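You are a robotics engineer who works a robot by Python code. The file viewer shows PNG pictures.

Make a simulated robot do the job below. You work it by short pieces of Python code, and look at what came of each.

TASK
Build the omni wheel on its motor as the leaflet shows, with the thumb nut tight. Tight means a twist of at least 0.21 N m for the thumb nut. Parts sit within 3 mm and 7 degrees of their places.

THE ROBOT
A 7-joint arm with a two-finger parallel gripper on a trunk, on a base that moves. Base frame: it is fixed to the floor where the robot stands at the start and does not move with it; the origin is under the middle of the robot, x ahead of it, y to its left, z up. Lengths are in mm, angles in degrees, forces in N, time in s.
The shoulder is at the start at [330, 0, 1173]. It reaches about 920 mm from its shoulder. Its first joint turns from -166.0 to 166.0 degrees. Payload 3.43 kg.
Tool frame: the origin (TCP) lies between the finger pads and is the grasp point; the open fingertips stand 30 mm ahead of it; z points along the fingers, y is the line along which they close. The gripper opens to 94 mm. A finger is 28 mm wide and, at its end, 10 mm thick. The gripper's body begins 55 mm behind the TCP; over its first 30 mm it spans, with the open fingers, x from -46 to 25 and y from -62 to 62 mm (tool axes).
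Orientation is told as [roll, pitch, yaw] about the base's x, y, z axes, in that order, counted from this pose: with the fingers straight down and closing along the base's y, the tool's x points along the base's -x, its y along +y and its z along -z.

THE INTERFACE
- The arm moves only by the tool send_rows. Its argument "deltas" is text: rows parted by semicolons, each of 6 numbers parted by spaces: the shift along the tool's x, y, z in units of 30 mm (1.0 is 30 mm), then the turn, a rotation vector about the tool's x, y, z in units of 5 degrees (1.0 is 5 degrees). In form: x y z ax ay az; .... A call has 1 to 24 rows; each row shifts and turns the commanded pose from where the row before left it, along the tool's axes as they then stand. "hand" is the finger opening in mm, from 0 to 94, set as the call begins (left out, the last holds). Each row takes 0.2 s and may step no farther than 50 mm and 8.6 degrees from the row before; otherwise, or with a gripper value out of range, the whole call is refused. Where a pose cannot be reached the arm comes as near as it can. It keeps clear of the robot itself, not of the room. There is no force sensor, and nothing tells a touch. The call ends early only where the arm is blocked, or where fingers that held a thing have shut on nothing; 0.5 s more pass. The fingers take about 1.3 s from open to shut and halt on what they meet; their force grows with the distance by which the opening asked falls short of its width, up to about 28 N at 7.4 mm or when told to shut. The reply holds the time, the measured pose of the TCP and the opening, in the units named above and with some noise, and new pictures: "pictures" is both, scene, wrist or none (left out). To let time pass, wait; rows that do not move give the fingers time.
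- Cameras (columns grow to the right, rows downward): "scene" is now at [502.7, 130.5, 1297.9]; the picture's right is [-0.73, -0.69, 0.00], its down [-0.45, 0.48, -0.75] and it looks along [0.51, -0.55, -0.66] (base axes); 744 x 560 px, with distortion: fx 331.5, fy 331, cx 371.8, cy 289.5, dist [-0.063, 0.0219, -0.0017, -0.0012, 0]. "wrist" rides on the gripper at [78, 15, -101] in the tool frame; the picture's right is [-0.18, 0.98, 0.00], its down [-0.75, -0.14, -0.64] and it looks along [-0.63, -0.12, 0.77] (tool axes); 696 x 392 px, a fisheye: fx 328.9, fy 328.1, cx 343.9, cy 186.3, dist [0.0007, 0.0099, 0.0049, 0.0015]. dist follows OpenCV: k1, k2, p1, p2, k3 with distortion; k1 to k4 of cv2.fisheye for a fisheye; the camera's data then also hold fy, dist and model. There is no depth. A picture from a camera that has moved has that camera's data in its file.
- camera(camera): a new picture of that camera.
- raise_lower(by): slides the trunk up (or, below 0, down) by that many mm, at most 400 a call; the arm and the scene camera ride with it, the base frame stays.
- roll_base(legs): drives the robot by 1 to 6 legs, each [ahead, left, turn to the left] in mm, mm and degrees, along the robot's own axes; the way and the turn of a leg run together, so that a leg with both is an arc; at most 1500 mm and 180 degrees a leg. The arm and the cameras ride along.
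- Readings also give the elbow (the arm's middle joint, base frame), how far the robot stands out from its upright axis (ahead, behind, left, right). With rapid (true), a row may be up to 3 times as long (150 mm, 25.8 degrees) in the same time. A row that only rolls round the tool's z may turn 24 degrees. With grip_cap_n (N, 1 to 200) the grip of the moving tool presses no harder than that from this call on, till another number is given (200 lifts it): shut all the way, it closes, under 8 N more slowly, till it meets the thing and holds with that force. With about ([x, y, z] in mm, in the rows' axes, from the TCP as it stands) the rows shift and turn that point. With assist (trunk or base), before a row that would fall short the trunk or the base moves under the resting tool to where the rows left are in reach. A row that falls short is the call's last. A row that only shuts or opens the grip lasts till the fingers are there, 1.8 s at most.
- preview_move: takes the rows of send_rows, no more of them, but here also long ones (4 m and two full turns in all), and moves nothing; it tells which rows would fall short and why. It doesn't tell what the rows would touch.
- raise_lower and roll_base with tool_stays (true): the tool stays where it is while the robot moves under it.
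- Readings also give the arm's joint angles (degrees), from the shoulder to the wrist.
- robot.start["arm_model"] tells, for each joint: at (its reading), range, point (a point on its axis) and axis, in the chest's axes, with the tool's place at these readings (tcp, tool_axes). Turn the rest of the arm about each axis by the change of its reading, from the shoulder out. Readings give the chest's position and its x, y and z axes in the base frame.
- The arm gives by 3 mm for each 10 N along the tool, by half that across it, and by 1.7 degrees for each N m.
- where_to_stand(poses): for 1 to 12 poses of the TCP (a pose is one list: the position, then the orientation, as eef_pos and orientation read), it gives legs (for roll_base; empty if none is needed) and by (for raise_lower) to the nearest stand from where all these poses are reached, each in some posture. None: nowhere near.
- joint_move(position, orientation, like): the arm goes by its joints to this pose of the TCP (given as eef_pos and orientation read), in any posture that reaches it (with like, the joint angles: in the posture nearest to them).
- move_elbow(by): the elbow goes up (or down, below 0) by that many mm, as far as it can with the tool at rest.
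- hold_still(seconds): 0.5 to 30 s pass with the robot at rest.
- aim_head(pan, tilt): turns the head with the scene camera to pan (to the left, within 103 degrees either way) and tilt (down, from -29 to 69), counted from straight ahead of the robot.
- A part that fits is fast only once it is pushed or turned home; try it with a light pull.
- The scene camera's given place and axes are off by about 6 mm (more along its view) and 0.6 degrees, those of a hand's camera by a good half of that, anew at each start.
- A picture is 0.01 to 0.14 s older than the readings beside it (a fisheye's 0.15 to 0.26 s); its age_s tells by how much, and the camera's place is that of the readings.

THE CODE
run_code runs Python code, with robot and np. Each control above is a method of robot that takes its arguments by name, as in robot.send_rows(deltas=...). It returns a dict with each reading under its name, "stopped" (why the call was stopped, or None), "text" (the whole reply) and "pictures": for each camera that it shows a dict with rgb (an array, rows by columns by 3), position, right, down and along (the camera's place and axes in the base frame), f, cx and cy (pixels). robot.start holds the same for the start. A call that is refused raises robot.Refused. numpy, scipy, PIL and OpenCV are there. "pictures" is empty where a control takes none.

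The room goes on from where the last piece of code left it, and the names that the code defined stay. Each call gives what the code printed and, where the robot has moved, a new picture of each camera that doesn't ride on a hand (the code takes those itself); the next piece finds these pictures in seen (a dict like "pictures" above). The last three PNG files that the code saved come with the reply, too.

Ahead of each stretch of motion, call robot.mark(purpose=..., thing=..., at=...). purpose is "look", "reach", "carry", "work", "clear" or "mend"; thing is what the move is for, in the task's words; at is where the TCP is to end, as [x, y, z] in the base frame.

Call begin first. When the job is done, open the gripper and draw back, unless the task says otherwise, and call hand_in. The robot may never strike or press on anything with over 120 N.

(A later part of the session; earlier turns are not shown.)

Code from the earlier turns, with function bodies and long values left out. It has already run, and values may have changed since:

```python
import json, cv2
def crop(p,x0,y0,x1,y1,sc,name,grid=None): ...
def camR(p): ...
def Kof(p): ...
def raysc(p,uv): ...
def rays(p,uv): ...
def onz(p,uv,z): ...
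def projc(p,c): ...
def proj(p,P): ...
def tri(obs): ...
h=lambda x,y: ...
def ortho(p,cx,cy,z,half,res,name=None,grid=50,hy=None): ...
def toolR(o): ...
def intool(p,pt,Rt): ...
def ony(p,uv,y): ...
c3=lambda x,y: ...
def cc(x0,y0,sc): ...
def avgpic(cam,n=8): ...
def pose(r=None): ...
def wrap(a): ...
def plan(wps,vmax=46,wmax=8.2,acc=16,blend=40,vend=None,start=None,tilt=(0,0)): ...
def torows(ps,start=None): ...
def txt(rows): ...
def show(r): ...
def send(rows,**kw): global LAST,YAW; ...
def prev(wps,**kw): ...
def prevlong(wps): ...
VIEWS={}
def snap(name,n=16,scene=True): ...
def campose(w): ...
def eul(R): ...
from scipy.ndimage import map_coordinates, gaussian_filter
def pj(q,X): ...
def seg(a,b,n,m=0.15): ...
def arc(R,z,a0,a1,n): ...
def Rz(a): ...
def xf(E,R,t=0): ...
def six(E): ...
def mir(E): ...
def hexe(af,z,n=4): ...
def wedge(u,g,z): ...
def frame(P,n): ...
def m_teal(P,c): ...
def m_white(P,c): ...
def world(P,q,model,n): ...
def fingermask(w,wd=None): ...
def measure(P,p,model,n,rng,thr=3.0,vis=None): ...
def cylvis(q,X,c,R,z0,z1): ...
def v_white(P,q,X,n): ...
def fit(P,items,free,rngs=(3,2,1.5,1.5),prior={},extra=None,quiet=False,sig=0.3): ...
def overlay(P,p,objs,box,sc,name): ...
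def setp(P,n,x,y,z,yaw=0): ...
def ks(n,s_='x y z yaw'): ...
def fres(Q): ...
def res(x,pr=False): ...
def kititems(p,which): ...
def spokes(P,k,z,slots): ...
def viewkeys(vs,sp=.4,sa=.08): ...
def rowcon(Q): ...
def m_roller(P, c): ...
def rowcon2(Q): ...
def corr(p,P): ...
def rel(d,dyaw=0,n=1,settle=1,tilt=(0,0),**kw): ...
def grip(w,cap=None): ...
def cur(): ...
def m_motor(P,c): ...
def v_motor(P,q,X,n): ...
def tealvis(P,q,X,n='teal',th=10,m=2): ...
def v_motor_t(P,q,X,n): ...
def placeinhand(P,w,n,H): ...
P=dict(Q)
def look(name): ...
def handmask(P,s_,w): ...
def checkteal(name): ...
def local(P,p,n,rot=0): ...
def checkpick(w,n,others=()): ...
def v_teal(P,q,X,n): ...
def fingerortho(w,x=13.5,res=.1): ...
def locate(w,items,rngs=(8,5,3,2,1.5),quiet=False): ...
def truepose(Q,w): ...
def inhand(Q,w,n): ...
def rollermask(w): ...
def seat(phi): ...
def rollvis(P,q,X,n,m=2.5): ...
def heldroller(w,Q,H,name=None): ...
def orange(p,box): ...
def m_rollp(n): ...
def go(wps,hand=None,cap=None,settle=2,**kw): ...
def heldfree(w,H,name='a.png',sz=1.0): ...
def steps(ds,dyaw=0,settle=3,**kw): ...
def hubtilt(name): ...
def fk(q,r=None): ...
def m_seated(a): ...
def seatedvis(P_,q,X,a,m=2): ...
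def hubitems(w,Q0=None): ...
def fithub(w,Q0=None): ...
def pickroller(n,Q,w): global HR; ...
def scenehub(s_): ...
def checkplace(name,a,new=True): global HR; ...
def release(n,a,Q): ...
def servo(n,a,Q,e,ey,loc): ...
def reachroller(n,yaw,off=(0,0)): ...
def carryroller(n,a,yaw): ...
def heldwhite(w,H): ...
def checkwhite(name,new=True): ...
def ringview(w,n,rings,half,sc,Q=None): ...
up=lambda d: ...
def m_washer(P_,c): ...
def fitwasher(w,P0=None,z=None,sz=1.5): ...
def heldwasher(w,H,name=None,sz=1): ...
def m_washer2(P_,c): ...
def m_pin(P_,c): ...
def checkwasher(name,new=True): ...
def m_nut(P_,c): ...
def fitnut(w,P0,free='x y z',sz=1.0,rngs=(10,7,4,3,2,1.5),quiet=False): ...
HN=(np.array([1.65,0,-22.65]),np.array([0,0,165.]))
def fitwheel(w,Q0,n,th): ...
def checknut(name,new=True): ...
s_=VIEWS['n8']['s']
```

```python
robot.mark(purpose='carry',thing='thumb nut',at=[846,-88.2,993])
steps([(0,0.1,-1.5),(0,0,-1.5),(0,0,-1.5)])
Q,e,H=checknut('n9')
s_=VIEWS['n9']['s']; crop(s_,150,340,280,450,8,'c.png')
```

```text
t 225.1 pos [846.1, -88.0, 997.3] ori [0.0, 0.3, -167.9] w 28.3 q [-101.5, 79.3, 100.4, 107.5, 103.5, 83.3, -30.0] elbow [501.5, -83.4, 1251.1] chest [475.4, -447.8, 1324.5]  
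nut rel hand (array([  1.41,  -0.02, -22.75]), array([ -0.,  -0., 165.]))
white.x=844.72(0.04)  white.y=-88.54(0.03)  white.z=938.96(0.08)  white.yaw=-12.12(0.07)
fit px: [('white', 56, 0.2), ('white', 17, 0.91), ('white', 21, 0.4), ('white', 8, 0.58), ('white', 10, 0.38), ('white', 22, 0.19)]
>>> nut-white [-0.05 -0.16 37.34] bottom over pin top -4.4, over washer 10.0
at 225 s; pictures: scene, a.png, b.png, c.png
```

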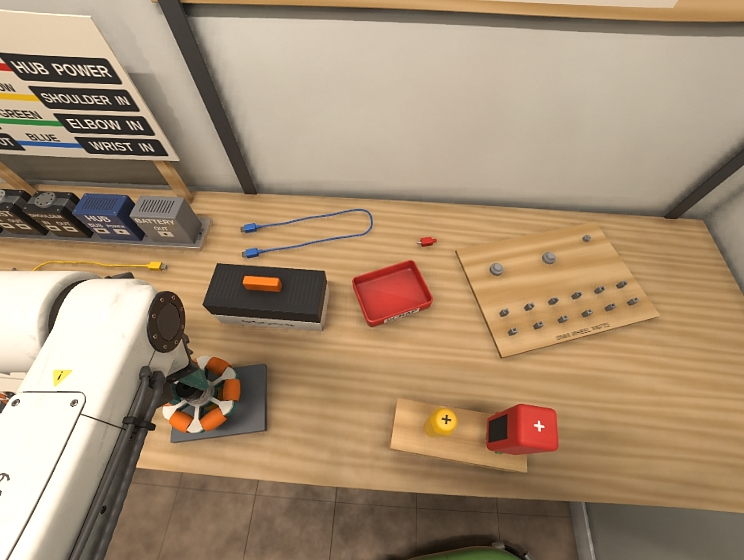

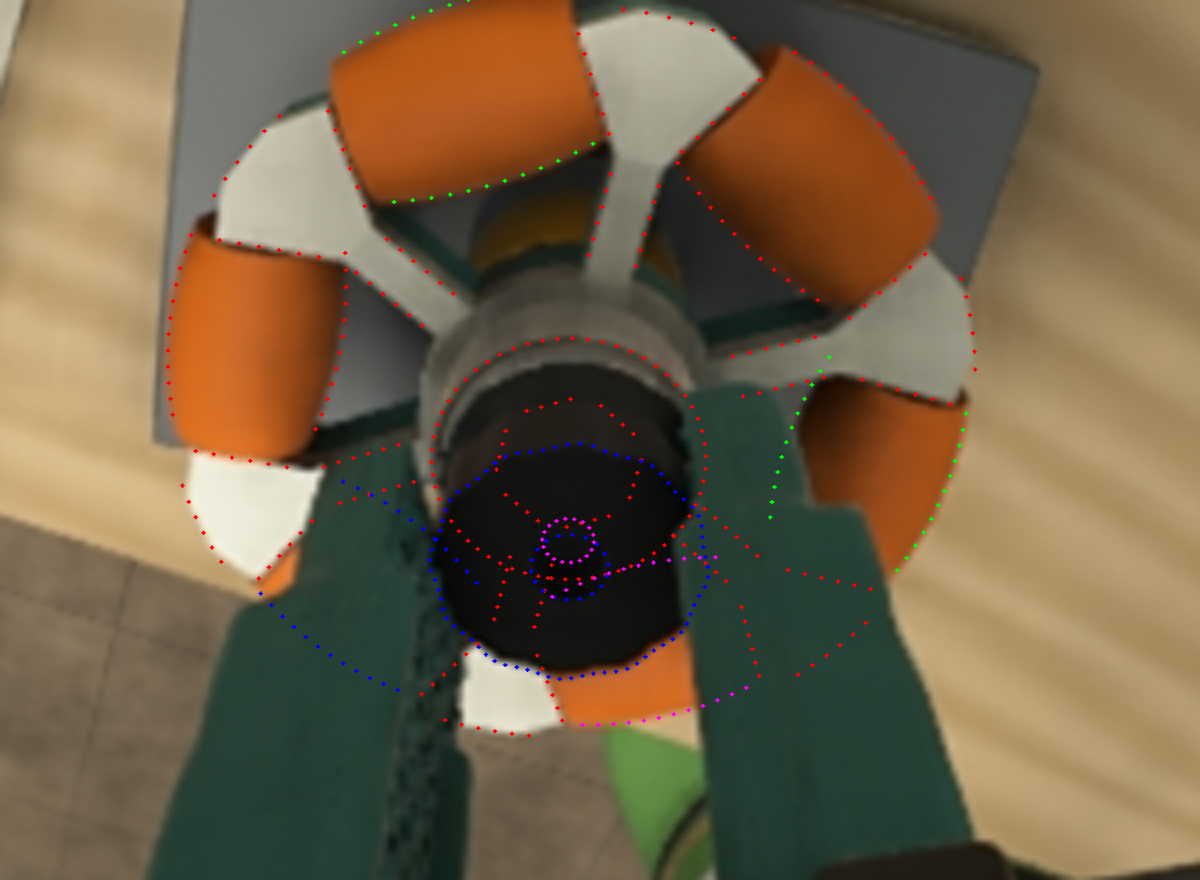

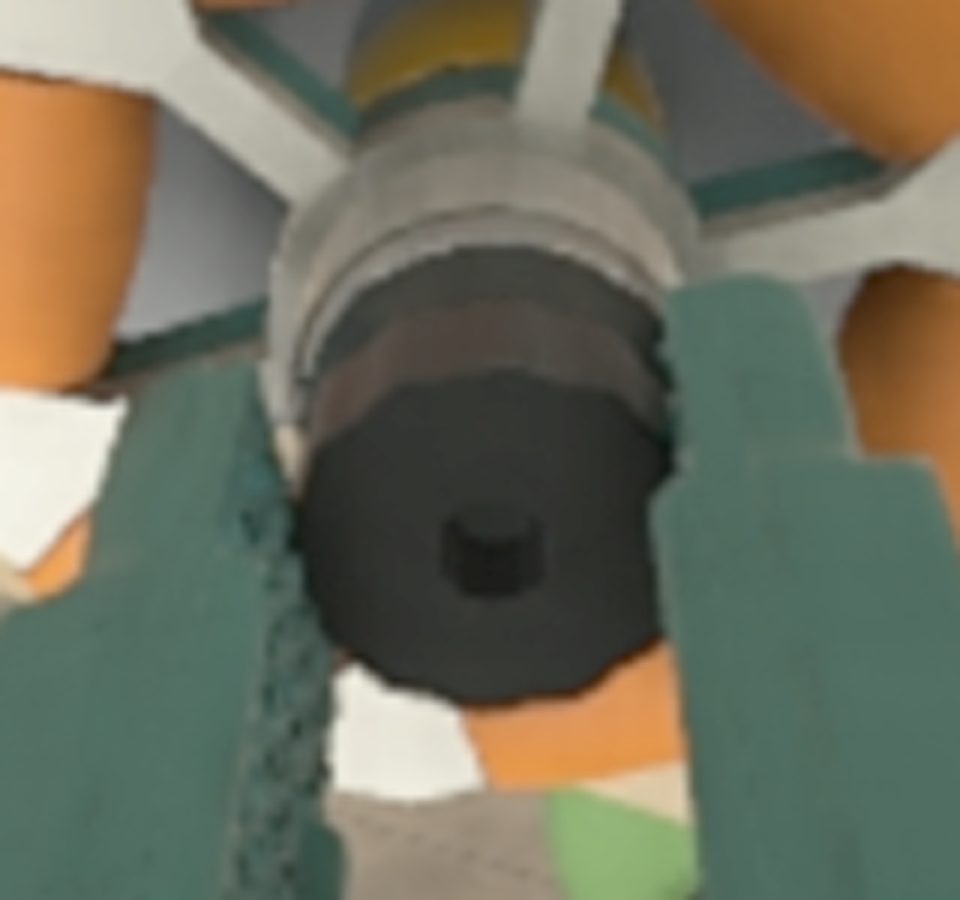

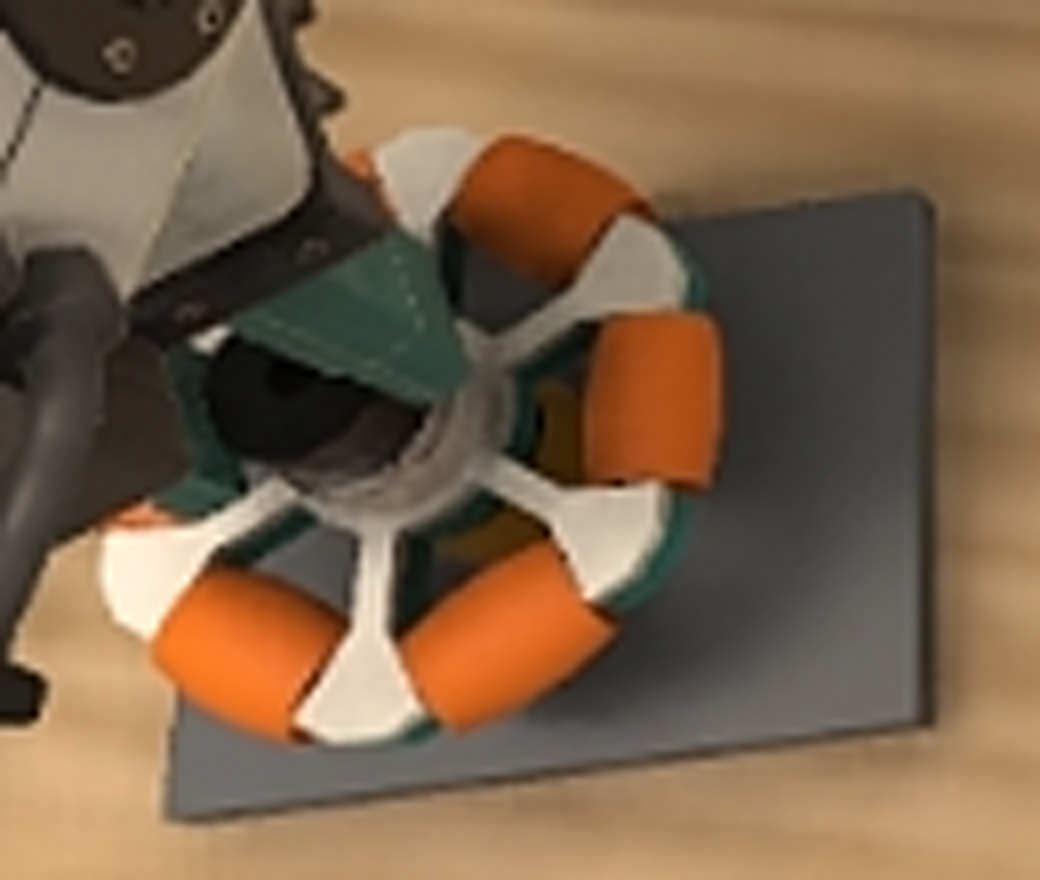

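```python
def rollrows(angs,dz0=0):
    rows=[np.array([0,0,0,0,0,a/5.]) for a in angs]
    rows[0][2]=dz0/30.
    return rows
robot.mark(purpose='work',thing='thumb nut',at=[846,-88.2,995])
rows=rollrows([8,18,24,24,24,24,24,22,12],dz0=-1.2)
print(sum(r[5] for r in rows)*5)
pv=robot.preview_move(deltas=txt(rows)); print(pv['text'][:400])
send(rows+[np.zeros(6)]*2)
try:
    Q,e,H=checknut('n10')
except Exception as ex: print(ex)
s_=VIEWS['n10']['s']; crop(s_,150,340,280,450,8,'c.png')
```

```text
180.0
every row is in reach
t 227.4 pos [844.2, -88.1, 997.0] ori [-0.1, 0.1, 12.2] w 28.3 q [-99.4, 88.9, 108.7, 107.8, 96.9, 72.7, 148.0] elbow [518.5, -78.0, 1304.4] chest [475.4, -447.6, 1324.3]  
nut rel hand (array([  1.4 ,   0.  , -22.68]), array([ -0.,  -0., 165.]))
white.x=846.82(0.04)  white.y=-88.32(0.03)  white.z=937.25(0.09)  white.yaw=-12.64(0.07)
fit px: [('white', 57, 0.21), ('white', 8, 0.51), ('white', 10, 0.81), ('white', 23, 0.36), ('white', 17, 0.52), ('white', 20, 0.7)]
>>> nut-white [ 0.23  0.18 36.86] bottom over pin top -4.8, over washer 9.6
at 227 s; pictures: scene, a.png, b.png, c.png
```

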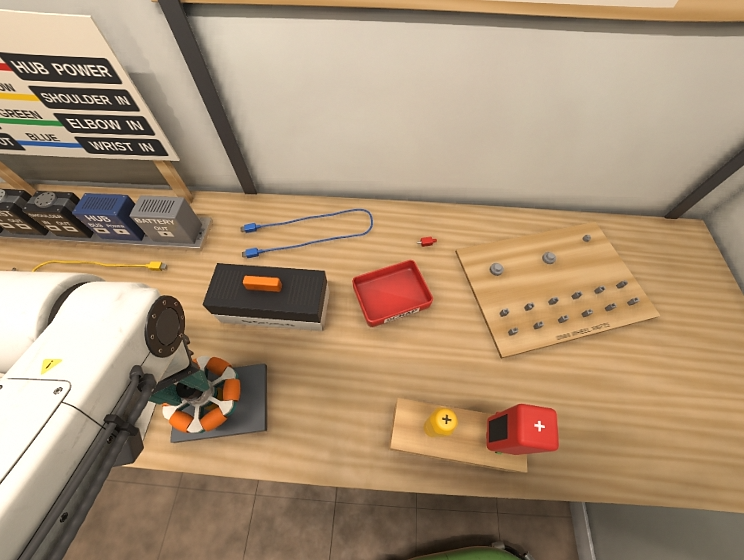

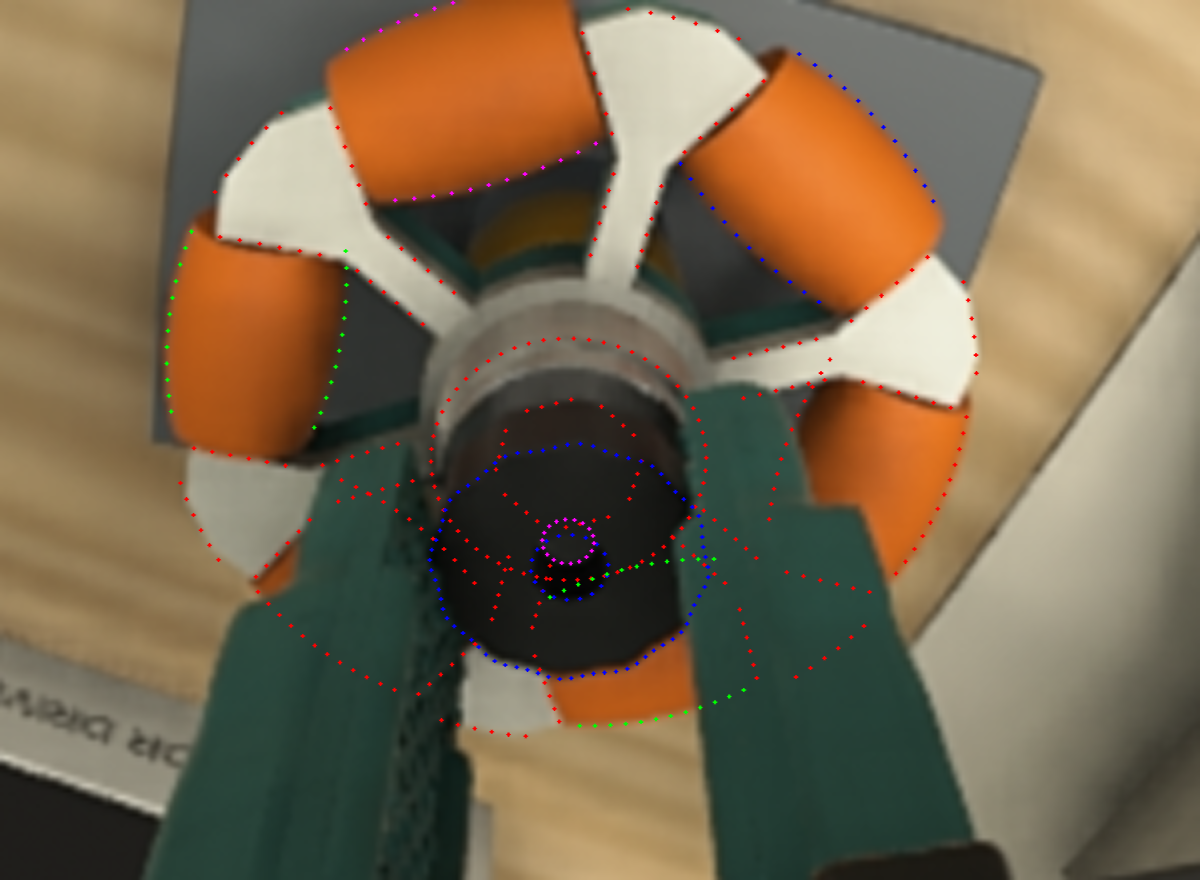

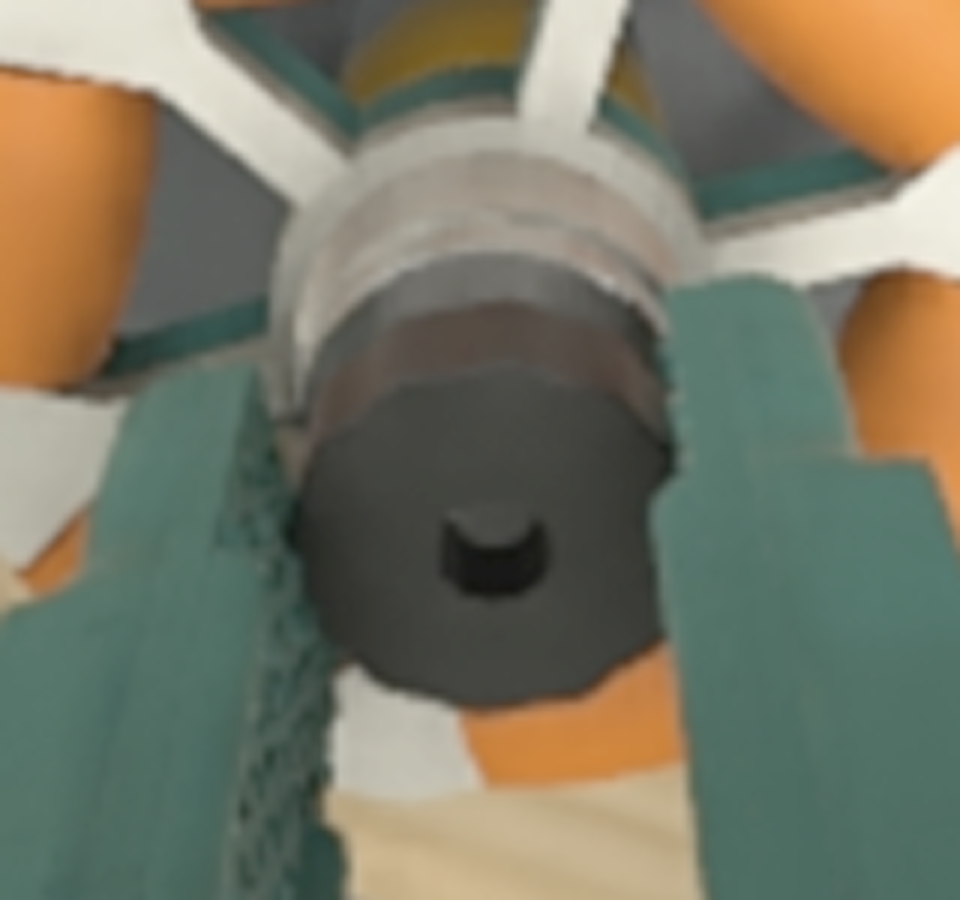

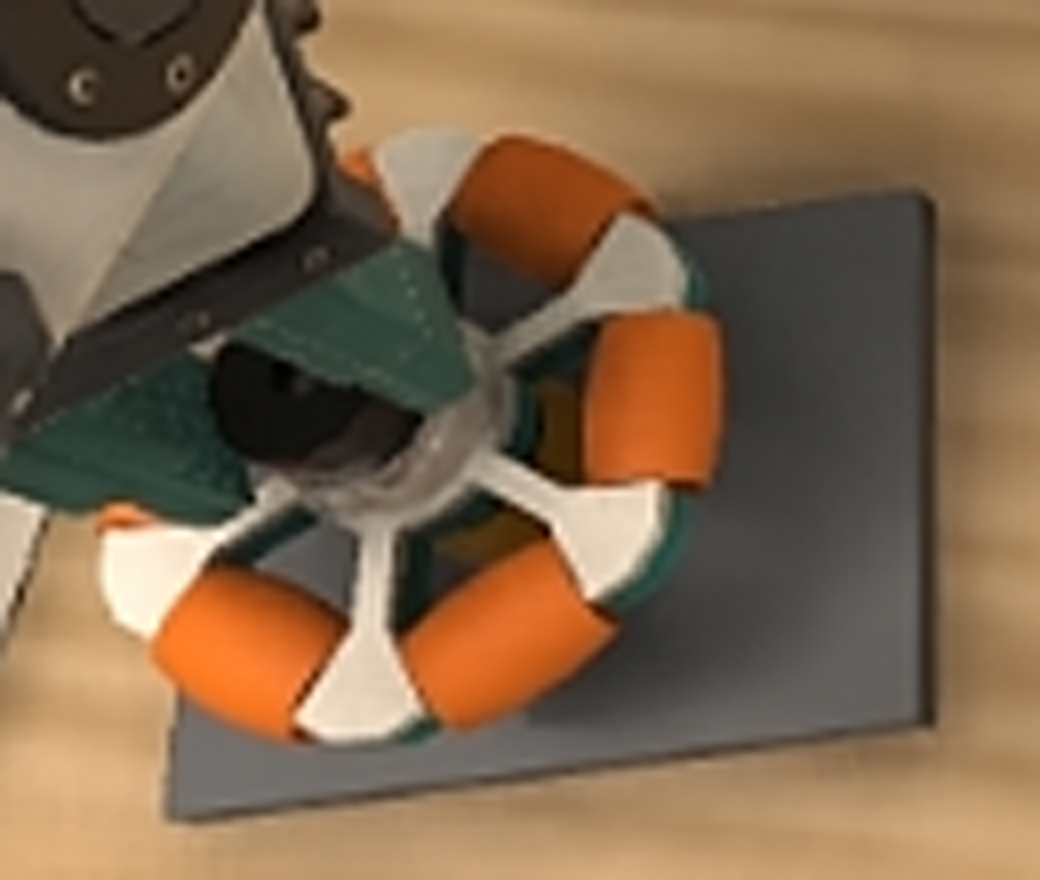

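```python
robot.mark(purpose='work',thing='thumb nut',at=[845.5,-88.2,995])
STROKE=[8,20,24,24,24,24,24,22,10]
print(sum(STROKE))
send([np.zeros(6)]+rollrows([-a for a in STROKE])+[np.zeros(6)]*1,hand=40)
def checkfree(name,new=True,z0=None,show_=True):
    w=look(name)[0] if new else VIEWS[name]['w']
    return w
w=checkfree('n11')
crop((255*(w['rgb']/255.)**.6).astype(np.uint8),200,0,500,220,4,'a.png')
```

```text
180
t 230.4 pos [844.8, -87.8, 992.7] ori [0.0, 0.2, -167.9] w 40.6 q [-101.6, 78.8, 100.6, 107.4, 104.0, 83.3, -30.0] elbow [502.5, -83.8, 1244.0] chest [474.8, -448.6, 1323.6]  
at 230 s; pictures: scene, a.png
```

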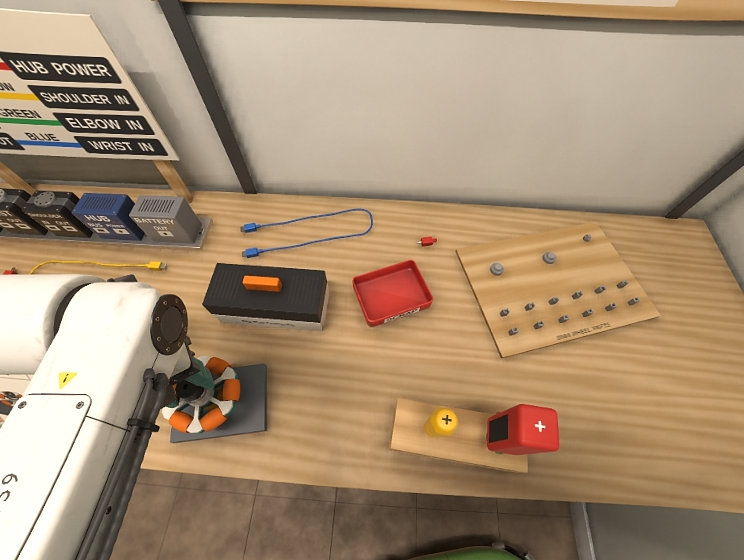

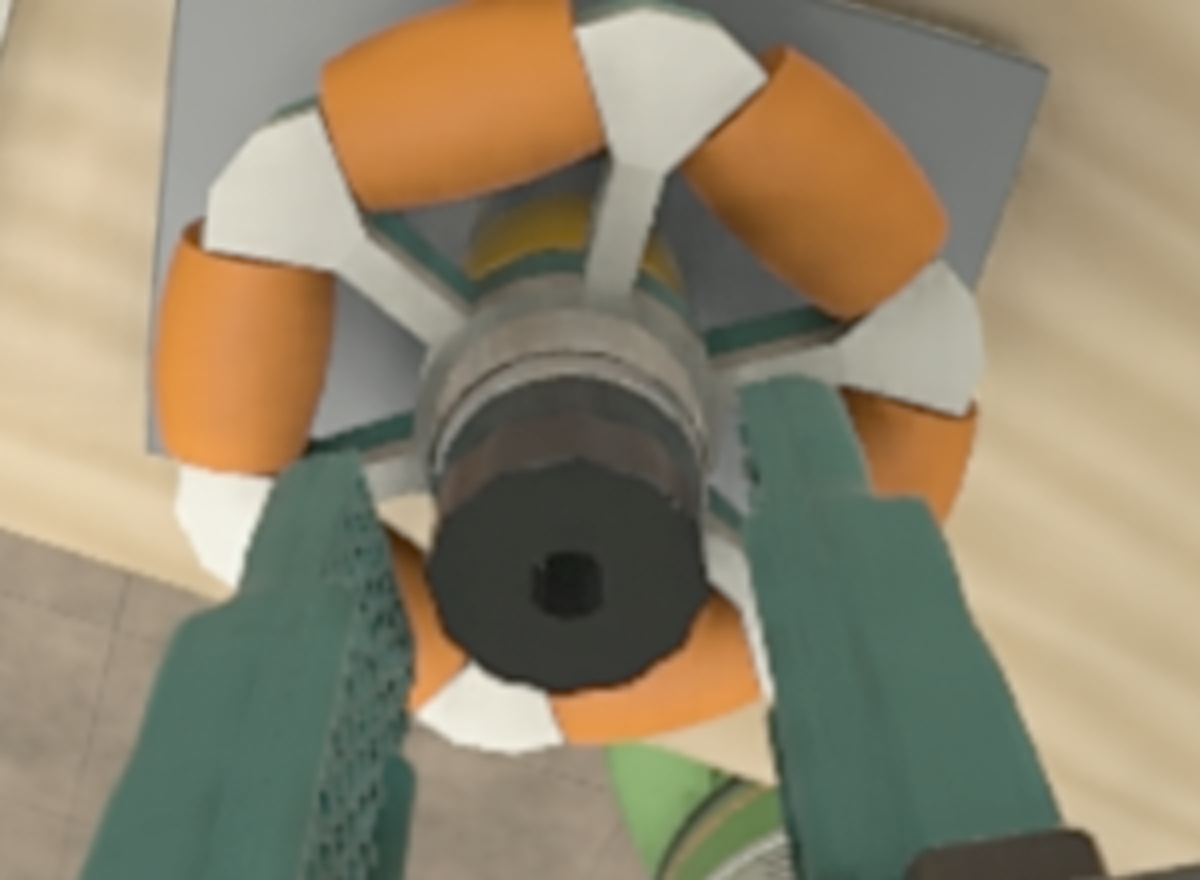

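```python
NZ=36.9
def measure(name,new=True,draw=True,nz=None):
    global NZ
    w=look(name)[0] if new else VIEWS[name]['w']
    nz=NZ if nz is None else nz
    yaw=eul(campose(w)[1])[2]; o=Rz(yaw)@[1.55,0,0]
    Q0=dict(P); setp(Q0,'nut',845.4+o[0],-88.2+o[1],937.8+nz,yaw+165); Q0['nut.a']=Q0['nut.b']=0
    Q,it=fitwheel(w,Q0,'nut',10)
    setp(Q,'nut',Q['white.x'],Q['white.y'],Q['white.z']+nz,yaw+165); Q['nut.a']=Q['nut.b']=0
    Qn,H=fitnut(w,Q,free='z yaw',sz=3,rngs=(4,3,2,1.5),quiet=True)
    Qf,Hf=fitnut(w,Qn,free='x y z yaw',sz=3,rngs=(2,1.5),quiet=True)
    Hw=inhand(Q,w,'white')
    print('>>> %s nut over white %.2f | free fit'%(name,Qn['nut.z']-Q['white.z']),frame(Qf,'nut')[1]-frame(Q,'white')[1],'| white in hand',Hw[0],'yaw %.2f'%Q['white.yaw'],'| nut yaw in hand %.1f'%H[1][2])
    if draw:
        overlay(Qn,w,[(m_white,'white'),(m_nut,'nut'),(m_pin,'white')],(200,0,500,220),4,'a.png')
        crop((255*(w['rgb']/255.)**.6).astype(np.uint8),260,50,420,200,6,'b.png')
    return Qn,H,Hw
for nm in ('n9','n10'): measure(nm,new=False,draw=False)
Qn,H,Hw=measure('n11')
```

```text
Traceback (most recent call last):
  File "code90", line 18, in <module>
    for nm in ('n9','n10'): measure(nm,new=False,draw=False)
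                            ~~~~~~~^^^^^^^^^^^^^^^^^^^^^^^^^
  File "code90", line 8, in measure
    Q,it=fitwheel(w,Q0,'nut',10)
         ~~~~~~~~^^^^^^^^^^^^^^^
  File "code83", line 21, in fitwheel
    Q=fit(Q,it,ks('white','x y z'),rngs=(8,6,4),prior=pr,quiet=True,sig=1.5)
  File "code16", line 82, in fit
    M=[measure(P,it[0],it[1],it[2],rng,vis=it[3] if len(it)>3 else None) for it in items]
       ~~~~~~~^^^^^^^^^^^^^^^^^^^^^^^^^^^^^^^^^^^^^^^^^^^^^^^^^^^^^^^^^^
TypeError: measure() got an unexpected keyword argument 'vis'
at 230 s; pictures: none, as the robot has not moved
```

```python
import linecache,re
nutstate=measure
for i in range(1,90):
    L=linecache.getlines('code%d'%i)
    for j,l in enumerate(L):
        if re.match(r'\s*def measure\(',l) or re.match(r'\s*measure\s*=',l) or re.search(r'=\s*measure\s*$',l):
            print('---- code',i,'line',j)
            k=j+1
            while k<len(L) and (L[k].startswith(' ') or not L[k].strip()): k+=1
            print(''.join(L[j:k]))
```

```text
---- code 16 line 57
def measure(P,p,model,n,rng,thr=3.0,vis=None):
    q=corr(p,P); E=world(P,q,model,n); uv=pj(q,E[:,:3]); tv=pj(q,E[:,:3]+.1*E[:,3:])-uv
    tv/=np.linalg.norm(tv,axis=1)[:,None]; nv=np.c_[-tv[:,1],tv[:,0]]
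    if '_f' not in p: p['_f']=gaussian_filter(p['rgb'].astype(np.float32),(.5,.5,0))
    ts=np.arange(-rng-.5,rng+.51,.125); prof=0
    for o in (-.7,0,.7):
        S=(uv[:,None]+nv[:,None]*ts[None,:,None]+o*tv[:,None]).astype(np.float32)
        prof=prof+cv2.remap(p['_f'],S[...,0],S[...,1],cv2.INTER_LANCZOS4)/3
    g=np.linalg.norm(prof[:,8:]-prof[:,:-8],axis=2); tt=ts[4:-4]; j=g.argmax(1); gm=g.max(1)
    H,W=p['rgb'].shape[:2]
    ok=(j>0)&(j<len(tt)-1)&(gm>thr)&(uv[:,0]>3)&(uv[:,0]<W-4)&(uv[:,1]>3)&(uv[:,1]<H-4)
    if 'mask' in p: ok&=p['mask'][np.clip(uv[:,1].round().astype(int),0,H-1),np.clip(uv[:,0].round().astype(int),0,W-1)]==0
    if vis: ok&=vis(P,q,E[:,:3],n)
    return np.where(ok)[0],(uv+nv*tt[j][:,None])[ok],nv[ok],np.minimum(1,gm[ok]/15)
at 230 s; pictures: none, as the robot has not moved
```

```python
def measure(P,p,model,n,rng,thr=3.0,vis=None):
    q=corr(p,P); E=world(P,q,model,n); uv=pj(q,E[:,:3]); tv=pj(q,E[:,:3]+.1*E[:,3:])-uv
    tv/=np.linalg.norm(tv,axis=1)[:,None]; nv=np.c_[-tv[:,1],tv[:,0]]
    if '_f' not in p: p['_f']=gaussian_filter(p['rgb'].astype(np.float32),(.5,.5,0))
    ts=np.arange(-rng-.5,rng+.51,.125); prof=0
    for o in (-.7,0,.7):
        S=(uv[:,None]+nv[:,None]*ts[None,:,None]+o*tv[:,None]).astype(np.float32)
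        prof=prof+cv2.remap(p['_f'],S[...,0],S[...,1],cv2.INTER_LANCZOS4)/3
    g=np.linalg.norm(prof[:,8:]-prof[:,:-8],axis=2); tt=ts[4:-4]; j=g.argmax(1); gm=g.max(1)
    H,W=p['rgb'].shape[:2]
    ok=(j>0)&(j<len(tt)-1)&(gm>thr)&(uv[:,0]>3)&(uv[:,0]<W-4)&(uv[:,1]>3)&(uv[:,1]<H-4)
    if 'mask' in p: ok&=p['mask'][np.clip(uv[:,1].round().astype(int),0,H-1),np.clip(uv[:,0].round().astype(int),0,W-1)]==0
    if vis: ok&=vis(P,q,E[:,:3],n)
    return np.where(ok)[0],(uv+nv*tt[j][:,None])[ok],nv[ok],np.minimum(1,gm[ok]/15)
for nm in ('n9','n10'): nutstate(nm,new=False,draw=False)
Qn,H,Hw=nutstate('n11')
```

```text
white.x=844.72(0.04)  white.y=-88.54(0.03)  white.z=938.96(0.08)  white.yaw=-12.12(0.07)
fit px: [('white', 56, 0.2), ('white', 17, 0.91), ('white', 21, 0.4), ('white', 8, 0.58), ('white', 10, 0.38), ('white', 22, 0.19)]
nut rel hand (array([  1.57,  -0.15, -22.8 ]), array([ -0.14,   0.03, 135.39]))
nut rel hand (array([  1.62,  -0.04, -22.86]), array([ -0.12,   0.08, 154.82]))
>>> n9 nut over white 37.20 | free fit [-0.03 -0.12 37.13] | white in hand [  1.65  -0.1  -59.99] yaw -12.12 | nut yaw in hand 135.4
white.x=846.82(0.04)  white.y=-88.32(0.03)  white.z=937.25(0.09)  white.yaw=-12.64(0.07)
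fit px: [('white', 57, 0.21), ('white', 8, 0.51), ('white', 10, 0.81), ('white', 23, 0.36), ('white', 17, 0.52), ('white', 20, 0.7)]
nut rel hand (array([  1.39,  -0.13, -22.42]), array([ -0.15,   0.01, 130.83]))
nut rel hand (array([  1.5 ,  -0.01, -22.5 ]), array([ -0.14,   0.06, 149.68]))
>>> n10 nut over white 37.09 | free fit [ 0.08  0.14 37.01] | white in hand [  1.47  -0.07 -59.51] yaw -12.64 | nut yaw in hand 130.8
white.x=844.84(0.04)  white.y=-87.39(0.03)  white.z=937.69(0.08)  white.yaw=-11.94(0.07)
fit px: [('white', 54, 0.24), ('white', 17, 0.71), ('white', 19, 0.6), ('white', 12, 0.52), ('white', 3, 0.39), ('white', 23, 0.19)]
nut rel hand (array([  0.89,  -0.09, -18.14]), array([ -0.04,   0.07, 138.38]))
nut rel hand (array([  0.94,  -0.03, -18.14]), array([ -0.06,   0.06, 124.4 ]))
>>> n11 nut over white 36.56 | free fit [-0.04 -0.07 36.56] | white in hand [  0.94  -0.1  -54.7 ] yaw -11.94 | nut yaw in hand 138.4
at 230 s; pictures: a.png, b.png
```

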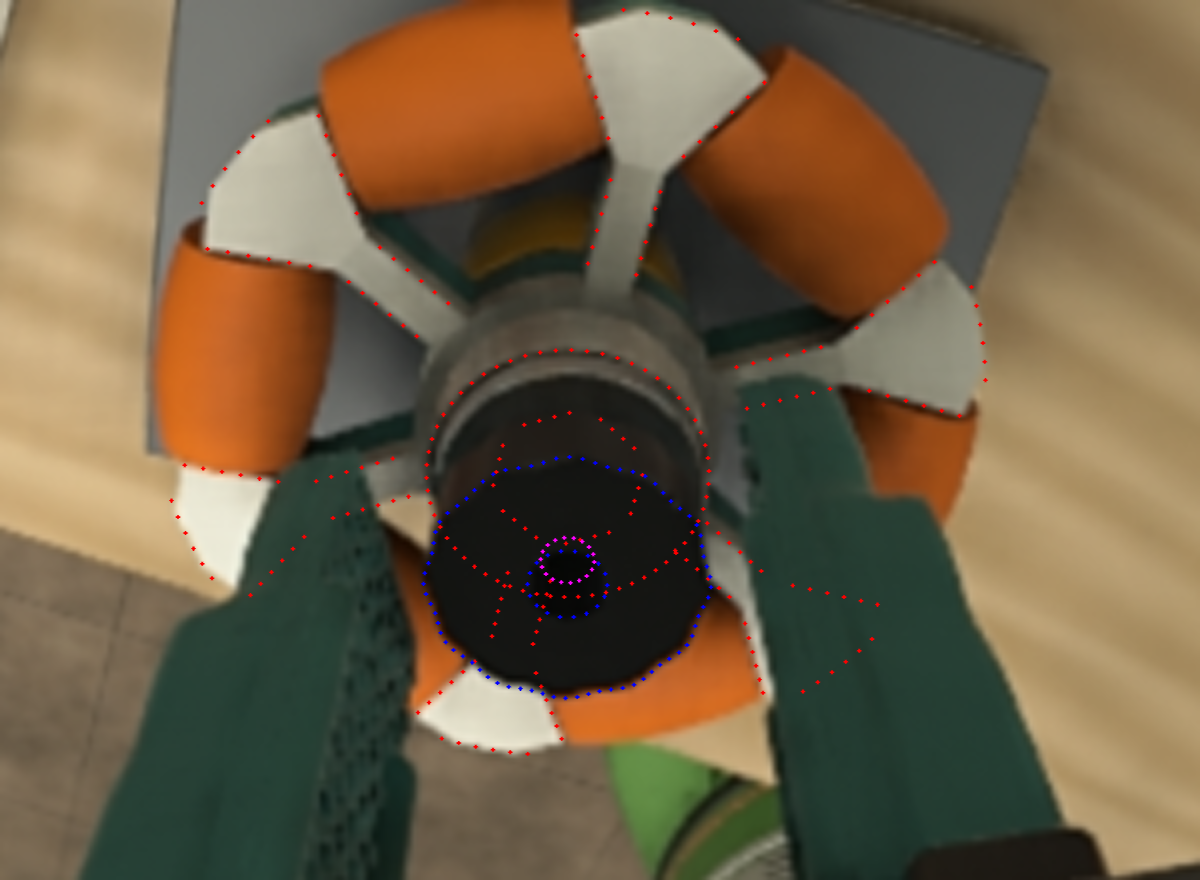

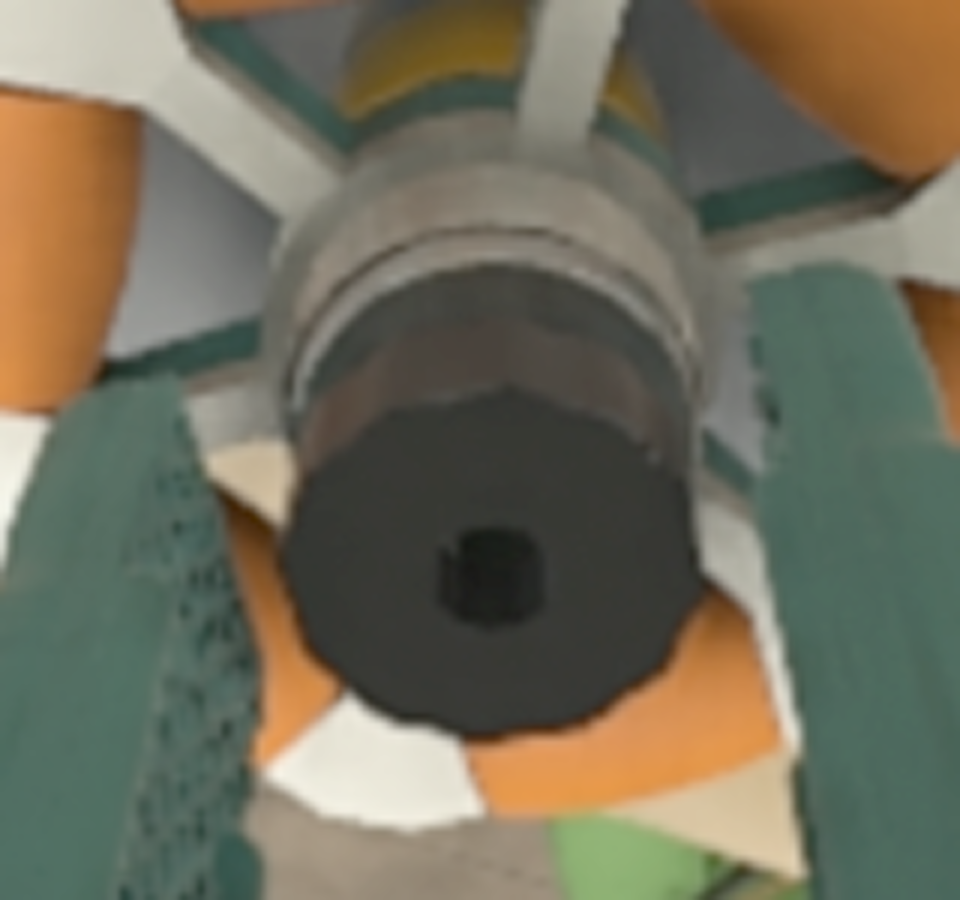

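```python
import io,contextlib
HIST=[]
def nutq(name,draw=True):
    global NZ
    buf=io.StringIO()
    with contextlib.redirect_stdout(buf): Qn,H,Hw=nutstate(name,draw=draw)
    print([l for l in buf.getvalue().splitlines() if l.startswith('>>>')][0])
    NZ=Qn['nut.z']-Qn['white.z']; HIST.append((name,NZ,Hw[0].copy(),Qn['white.yaw'],H[1][2]))
    return Qn,H,Hw
Z6=np.zeros(6)
robot.mark(purpose='work',thing='thumb nut',at=[845.5,-88.2,992])
rows=rollrows([8,19,24,24,24,24,24,24,16,8],dz0=0.7)
print(robot.preview_move(deltas=txt(rows))['text'][:200])
send([Z6]+rows,hand=0,grip_cap_n=10)
send([Z6],hand=40)
NZ=35.9
Qn,H,Hw=nutq('n12')
```

```text
every row is in reach
t 234.2 pos [843.9, -87.4, 991.8] ori [-0.1, 0.1, -3.1] w 28.7 q [-98.9, 89.8, 110.3, 107.4, 96.4, 70.7, 163.2] elbow [520.0, -79.1, 1308.3] chest [474.7, -448.5, 1323.9]  
t 235.0 pos [845.9, -88.1, 991.5] ori [-0.2, 0.1, -3.4] w 39.8 q [-98.6, 89.8, 110.2, 107.3, 96.2, 70.8, 163.4] elbow [522.5, -79.7, 1309.8] chest [474.8, -448.6, 1324.0]  
>>> n12 nut over white 36.06 | free fit [ 0.07  0.1  36.01] | white in hand [ -0.53   0.64 -54.58] yaw -12.03 | nut yaw in hand 165.1
at 235 s; pictures: scene, a.png, b.png
```

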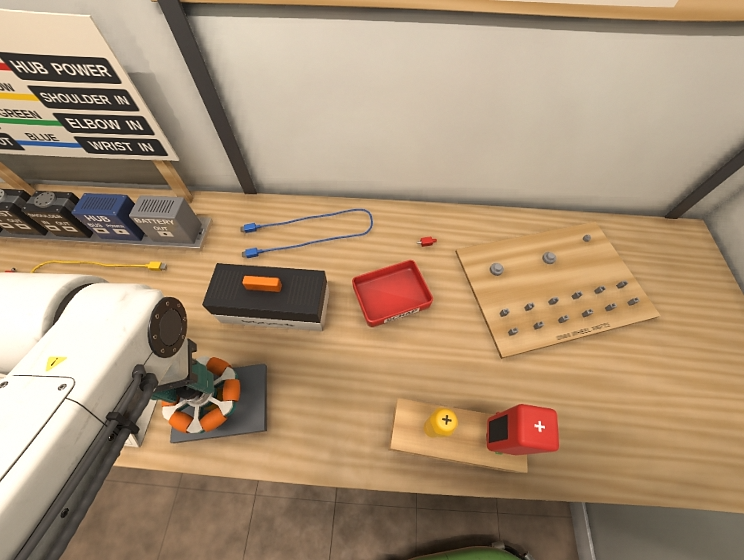

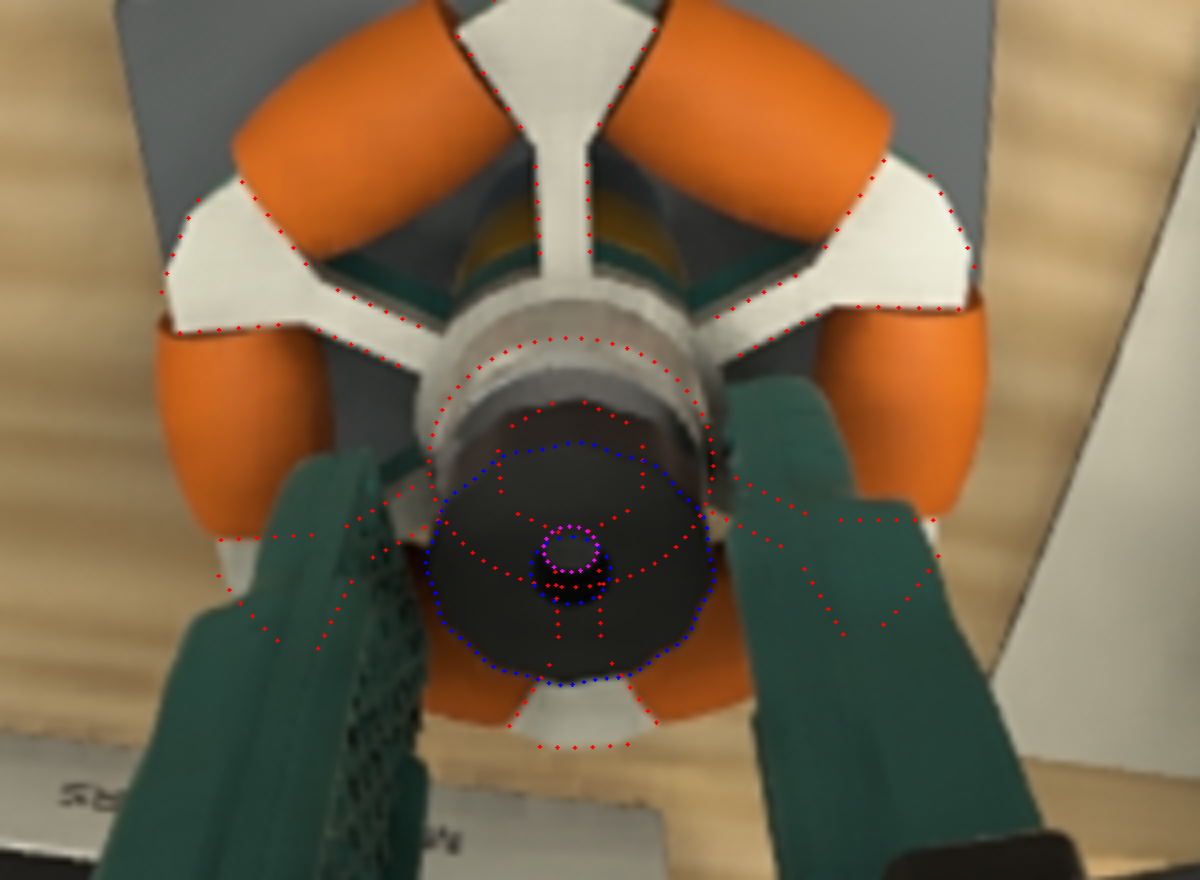

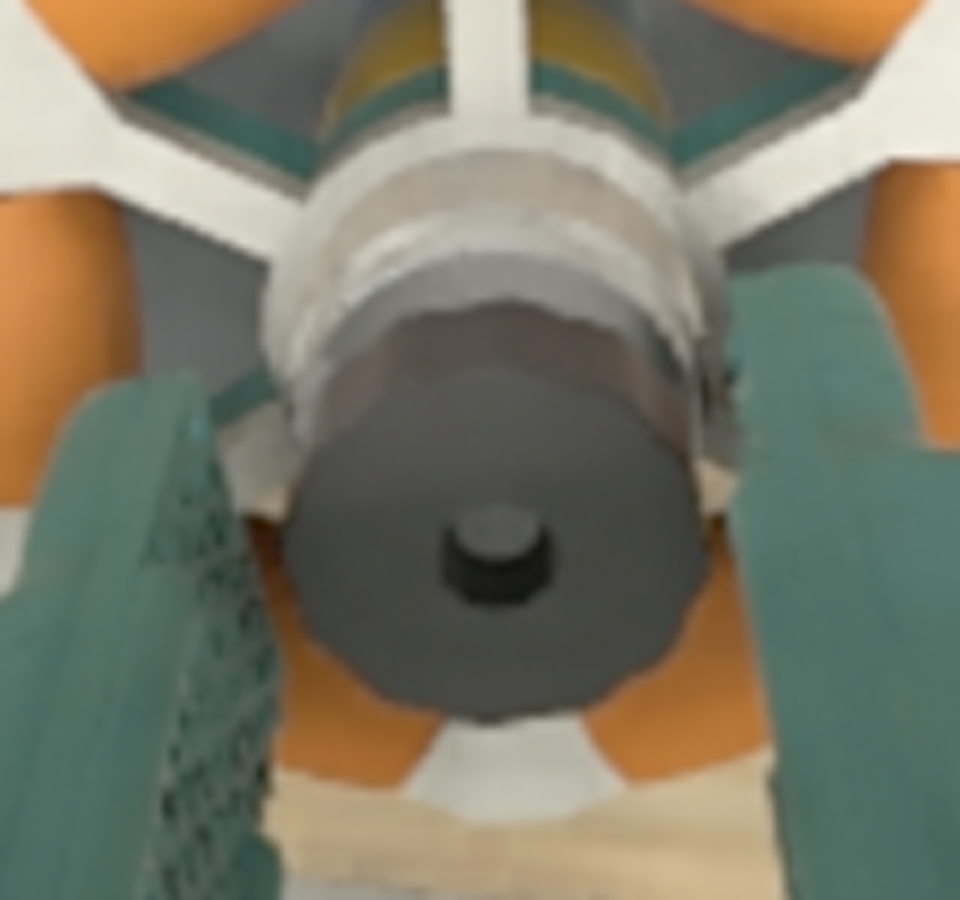

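```python
S210=[8,20,24,24,24,24,24,24,24,14]
YC=-3.0   # commanded yaw
def back(shift=(0,0,0),opening=True,angs=None):
    global YC
    angs=angs or [-a for a in S210[::-1]]
    rows=rollrows(angs); y=YC-sum(angs[:-1])
    rows[-1][:3]=toolR([0,0,y]).T@np.array(shift,float)/30.
    send(([Z6] if opening else [])+rows,hand=40); YC-=sum(angs)
def stroke(dz=0.4,cap=10,angs=None):
    global YC
    angs=angs or S210
    send([Z6]+rollrows(angs,dz0=dz),hand=0,grip_cap_n=cap); YC-=sum(angs)
robot.mark(purpose='work',thing='thumb nut',at=[845,-88,991])
back((-0.7,0.3,0),opening=False)
Qn,H,Hw=nutq('n13')
s_=VIEWS['n13']['s']; crop(s_,60,230,300,470,4,'c.png')
```

```text
t 237.4 pos [846.4, -87.6, 989.9] ori [0.3, 0.1, -153.0] w 39.8 q [-101.5, 78.0, 99.9, 106.8, 104.3, 84.1, -44.4] elbow [506.9, -85.1, 1241.8] chest [474.8, -448.6, 1323.3]  
>>> n13 nut over white 36.13 | free fit [ 0.09 -0.02 36.19] | white in hand [  1.48   0.76 -53.99] yaw -10.57 | nut yaw in hand 141.8
at 237 s; pictures: scene, a.png, b.png, c.png
```

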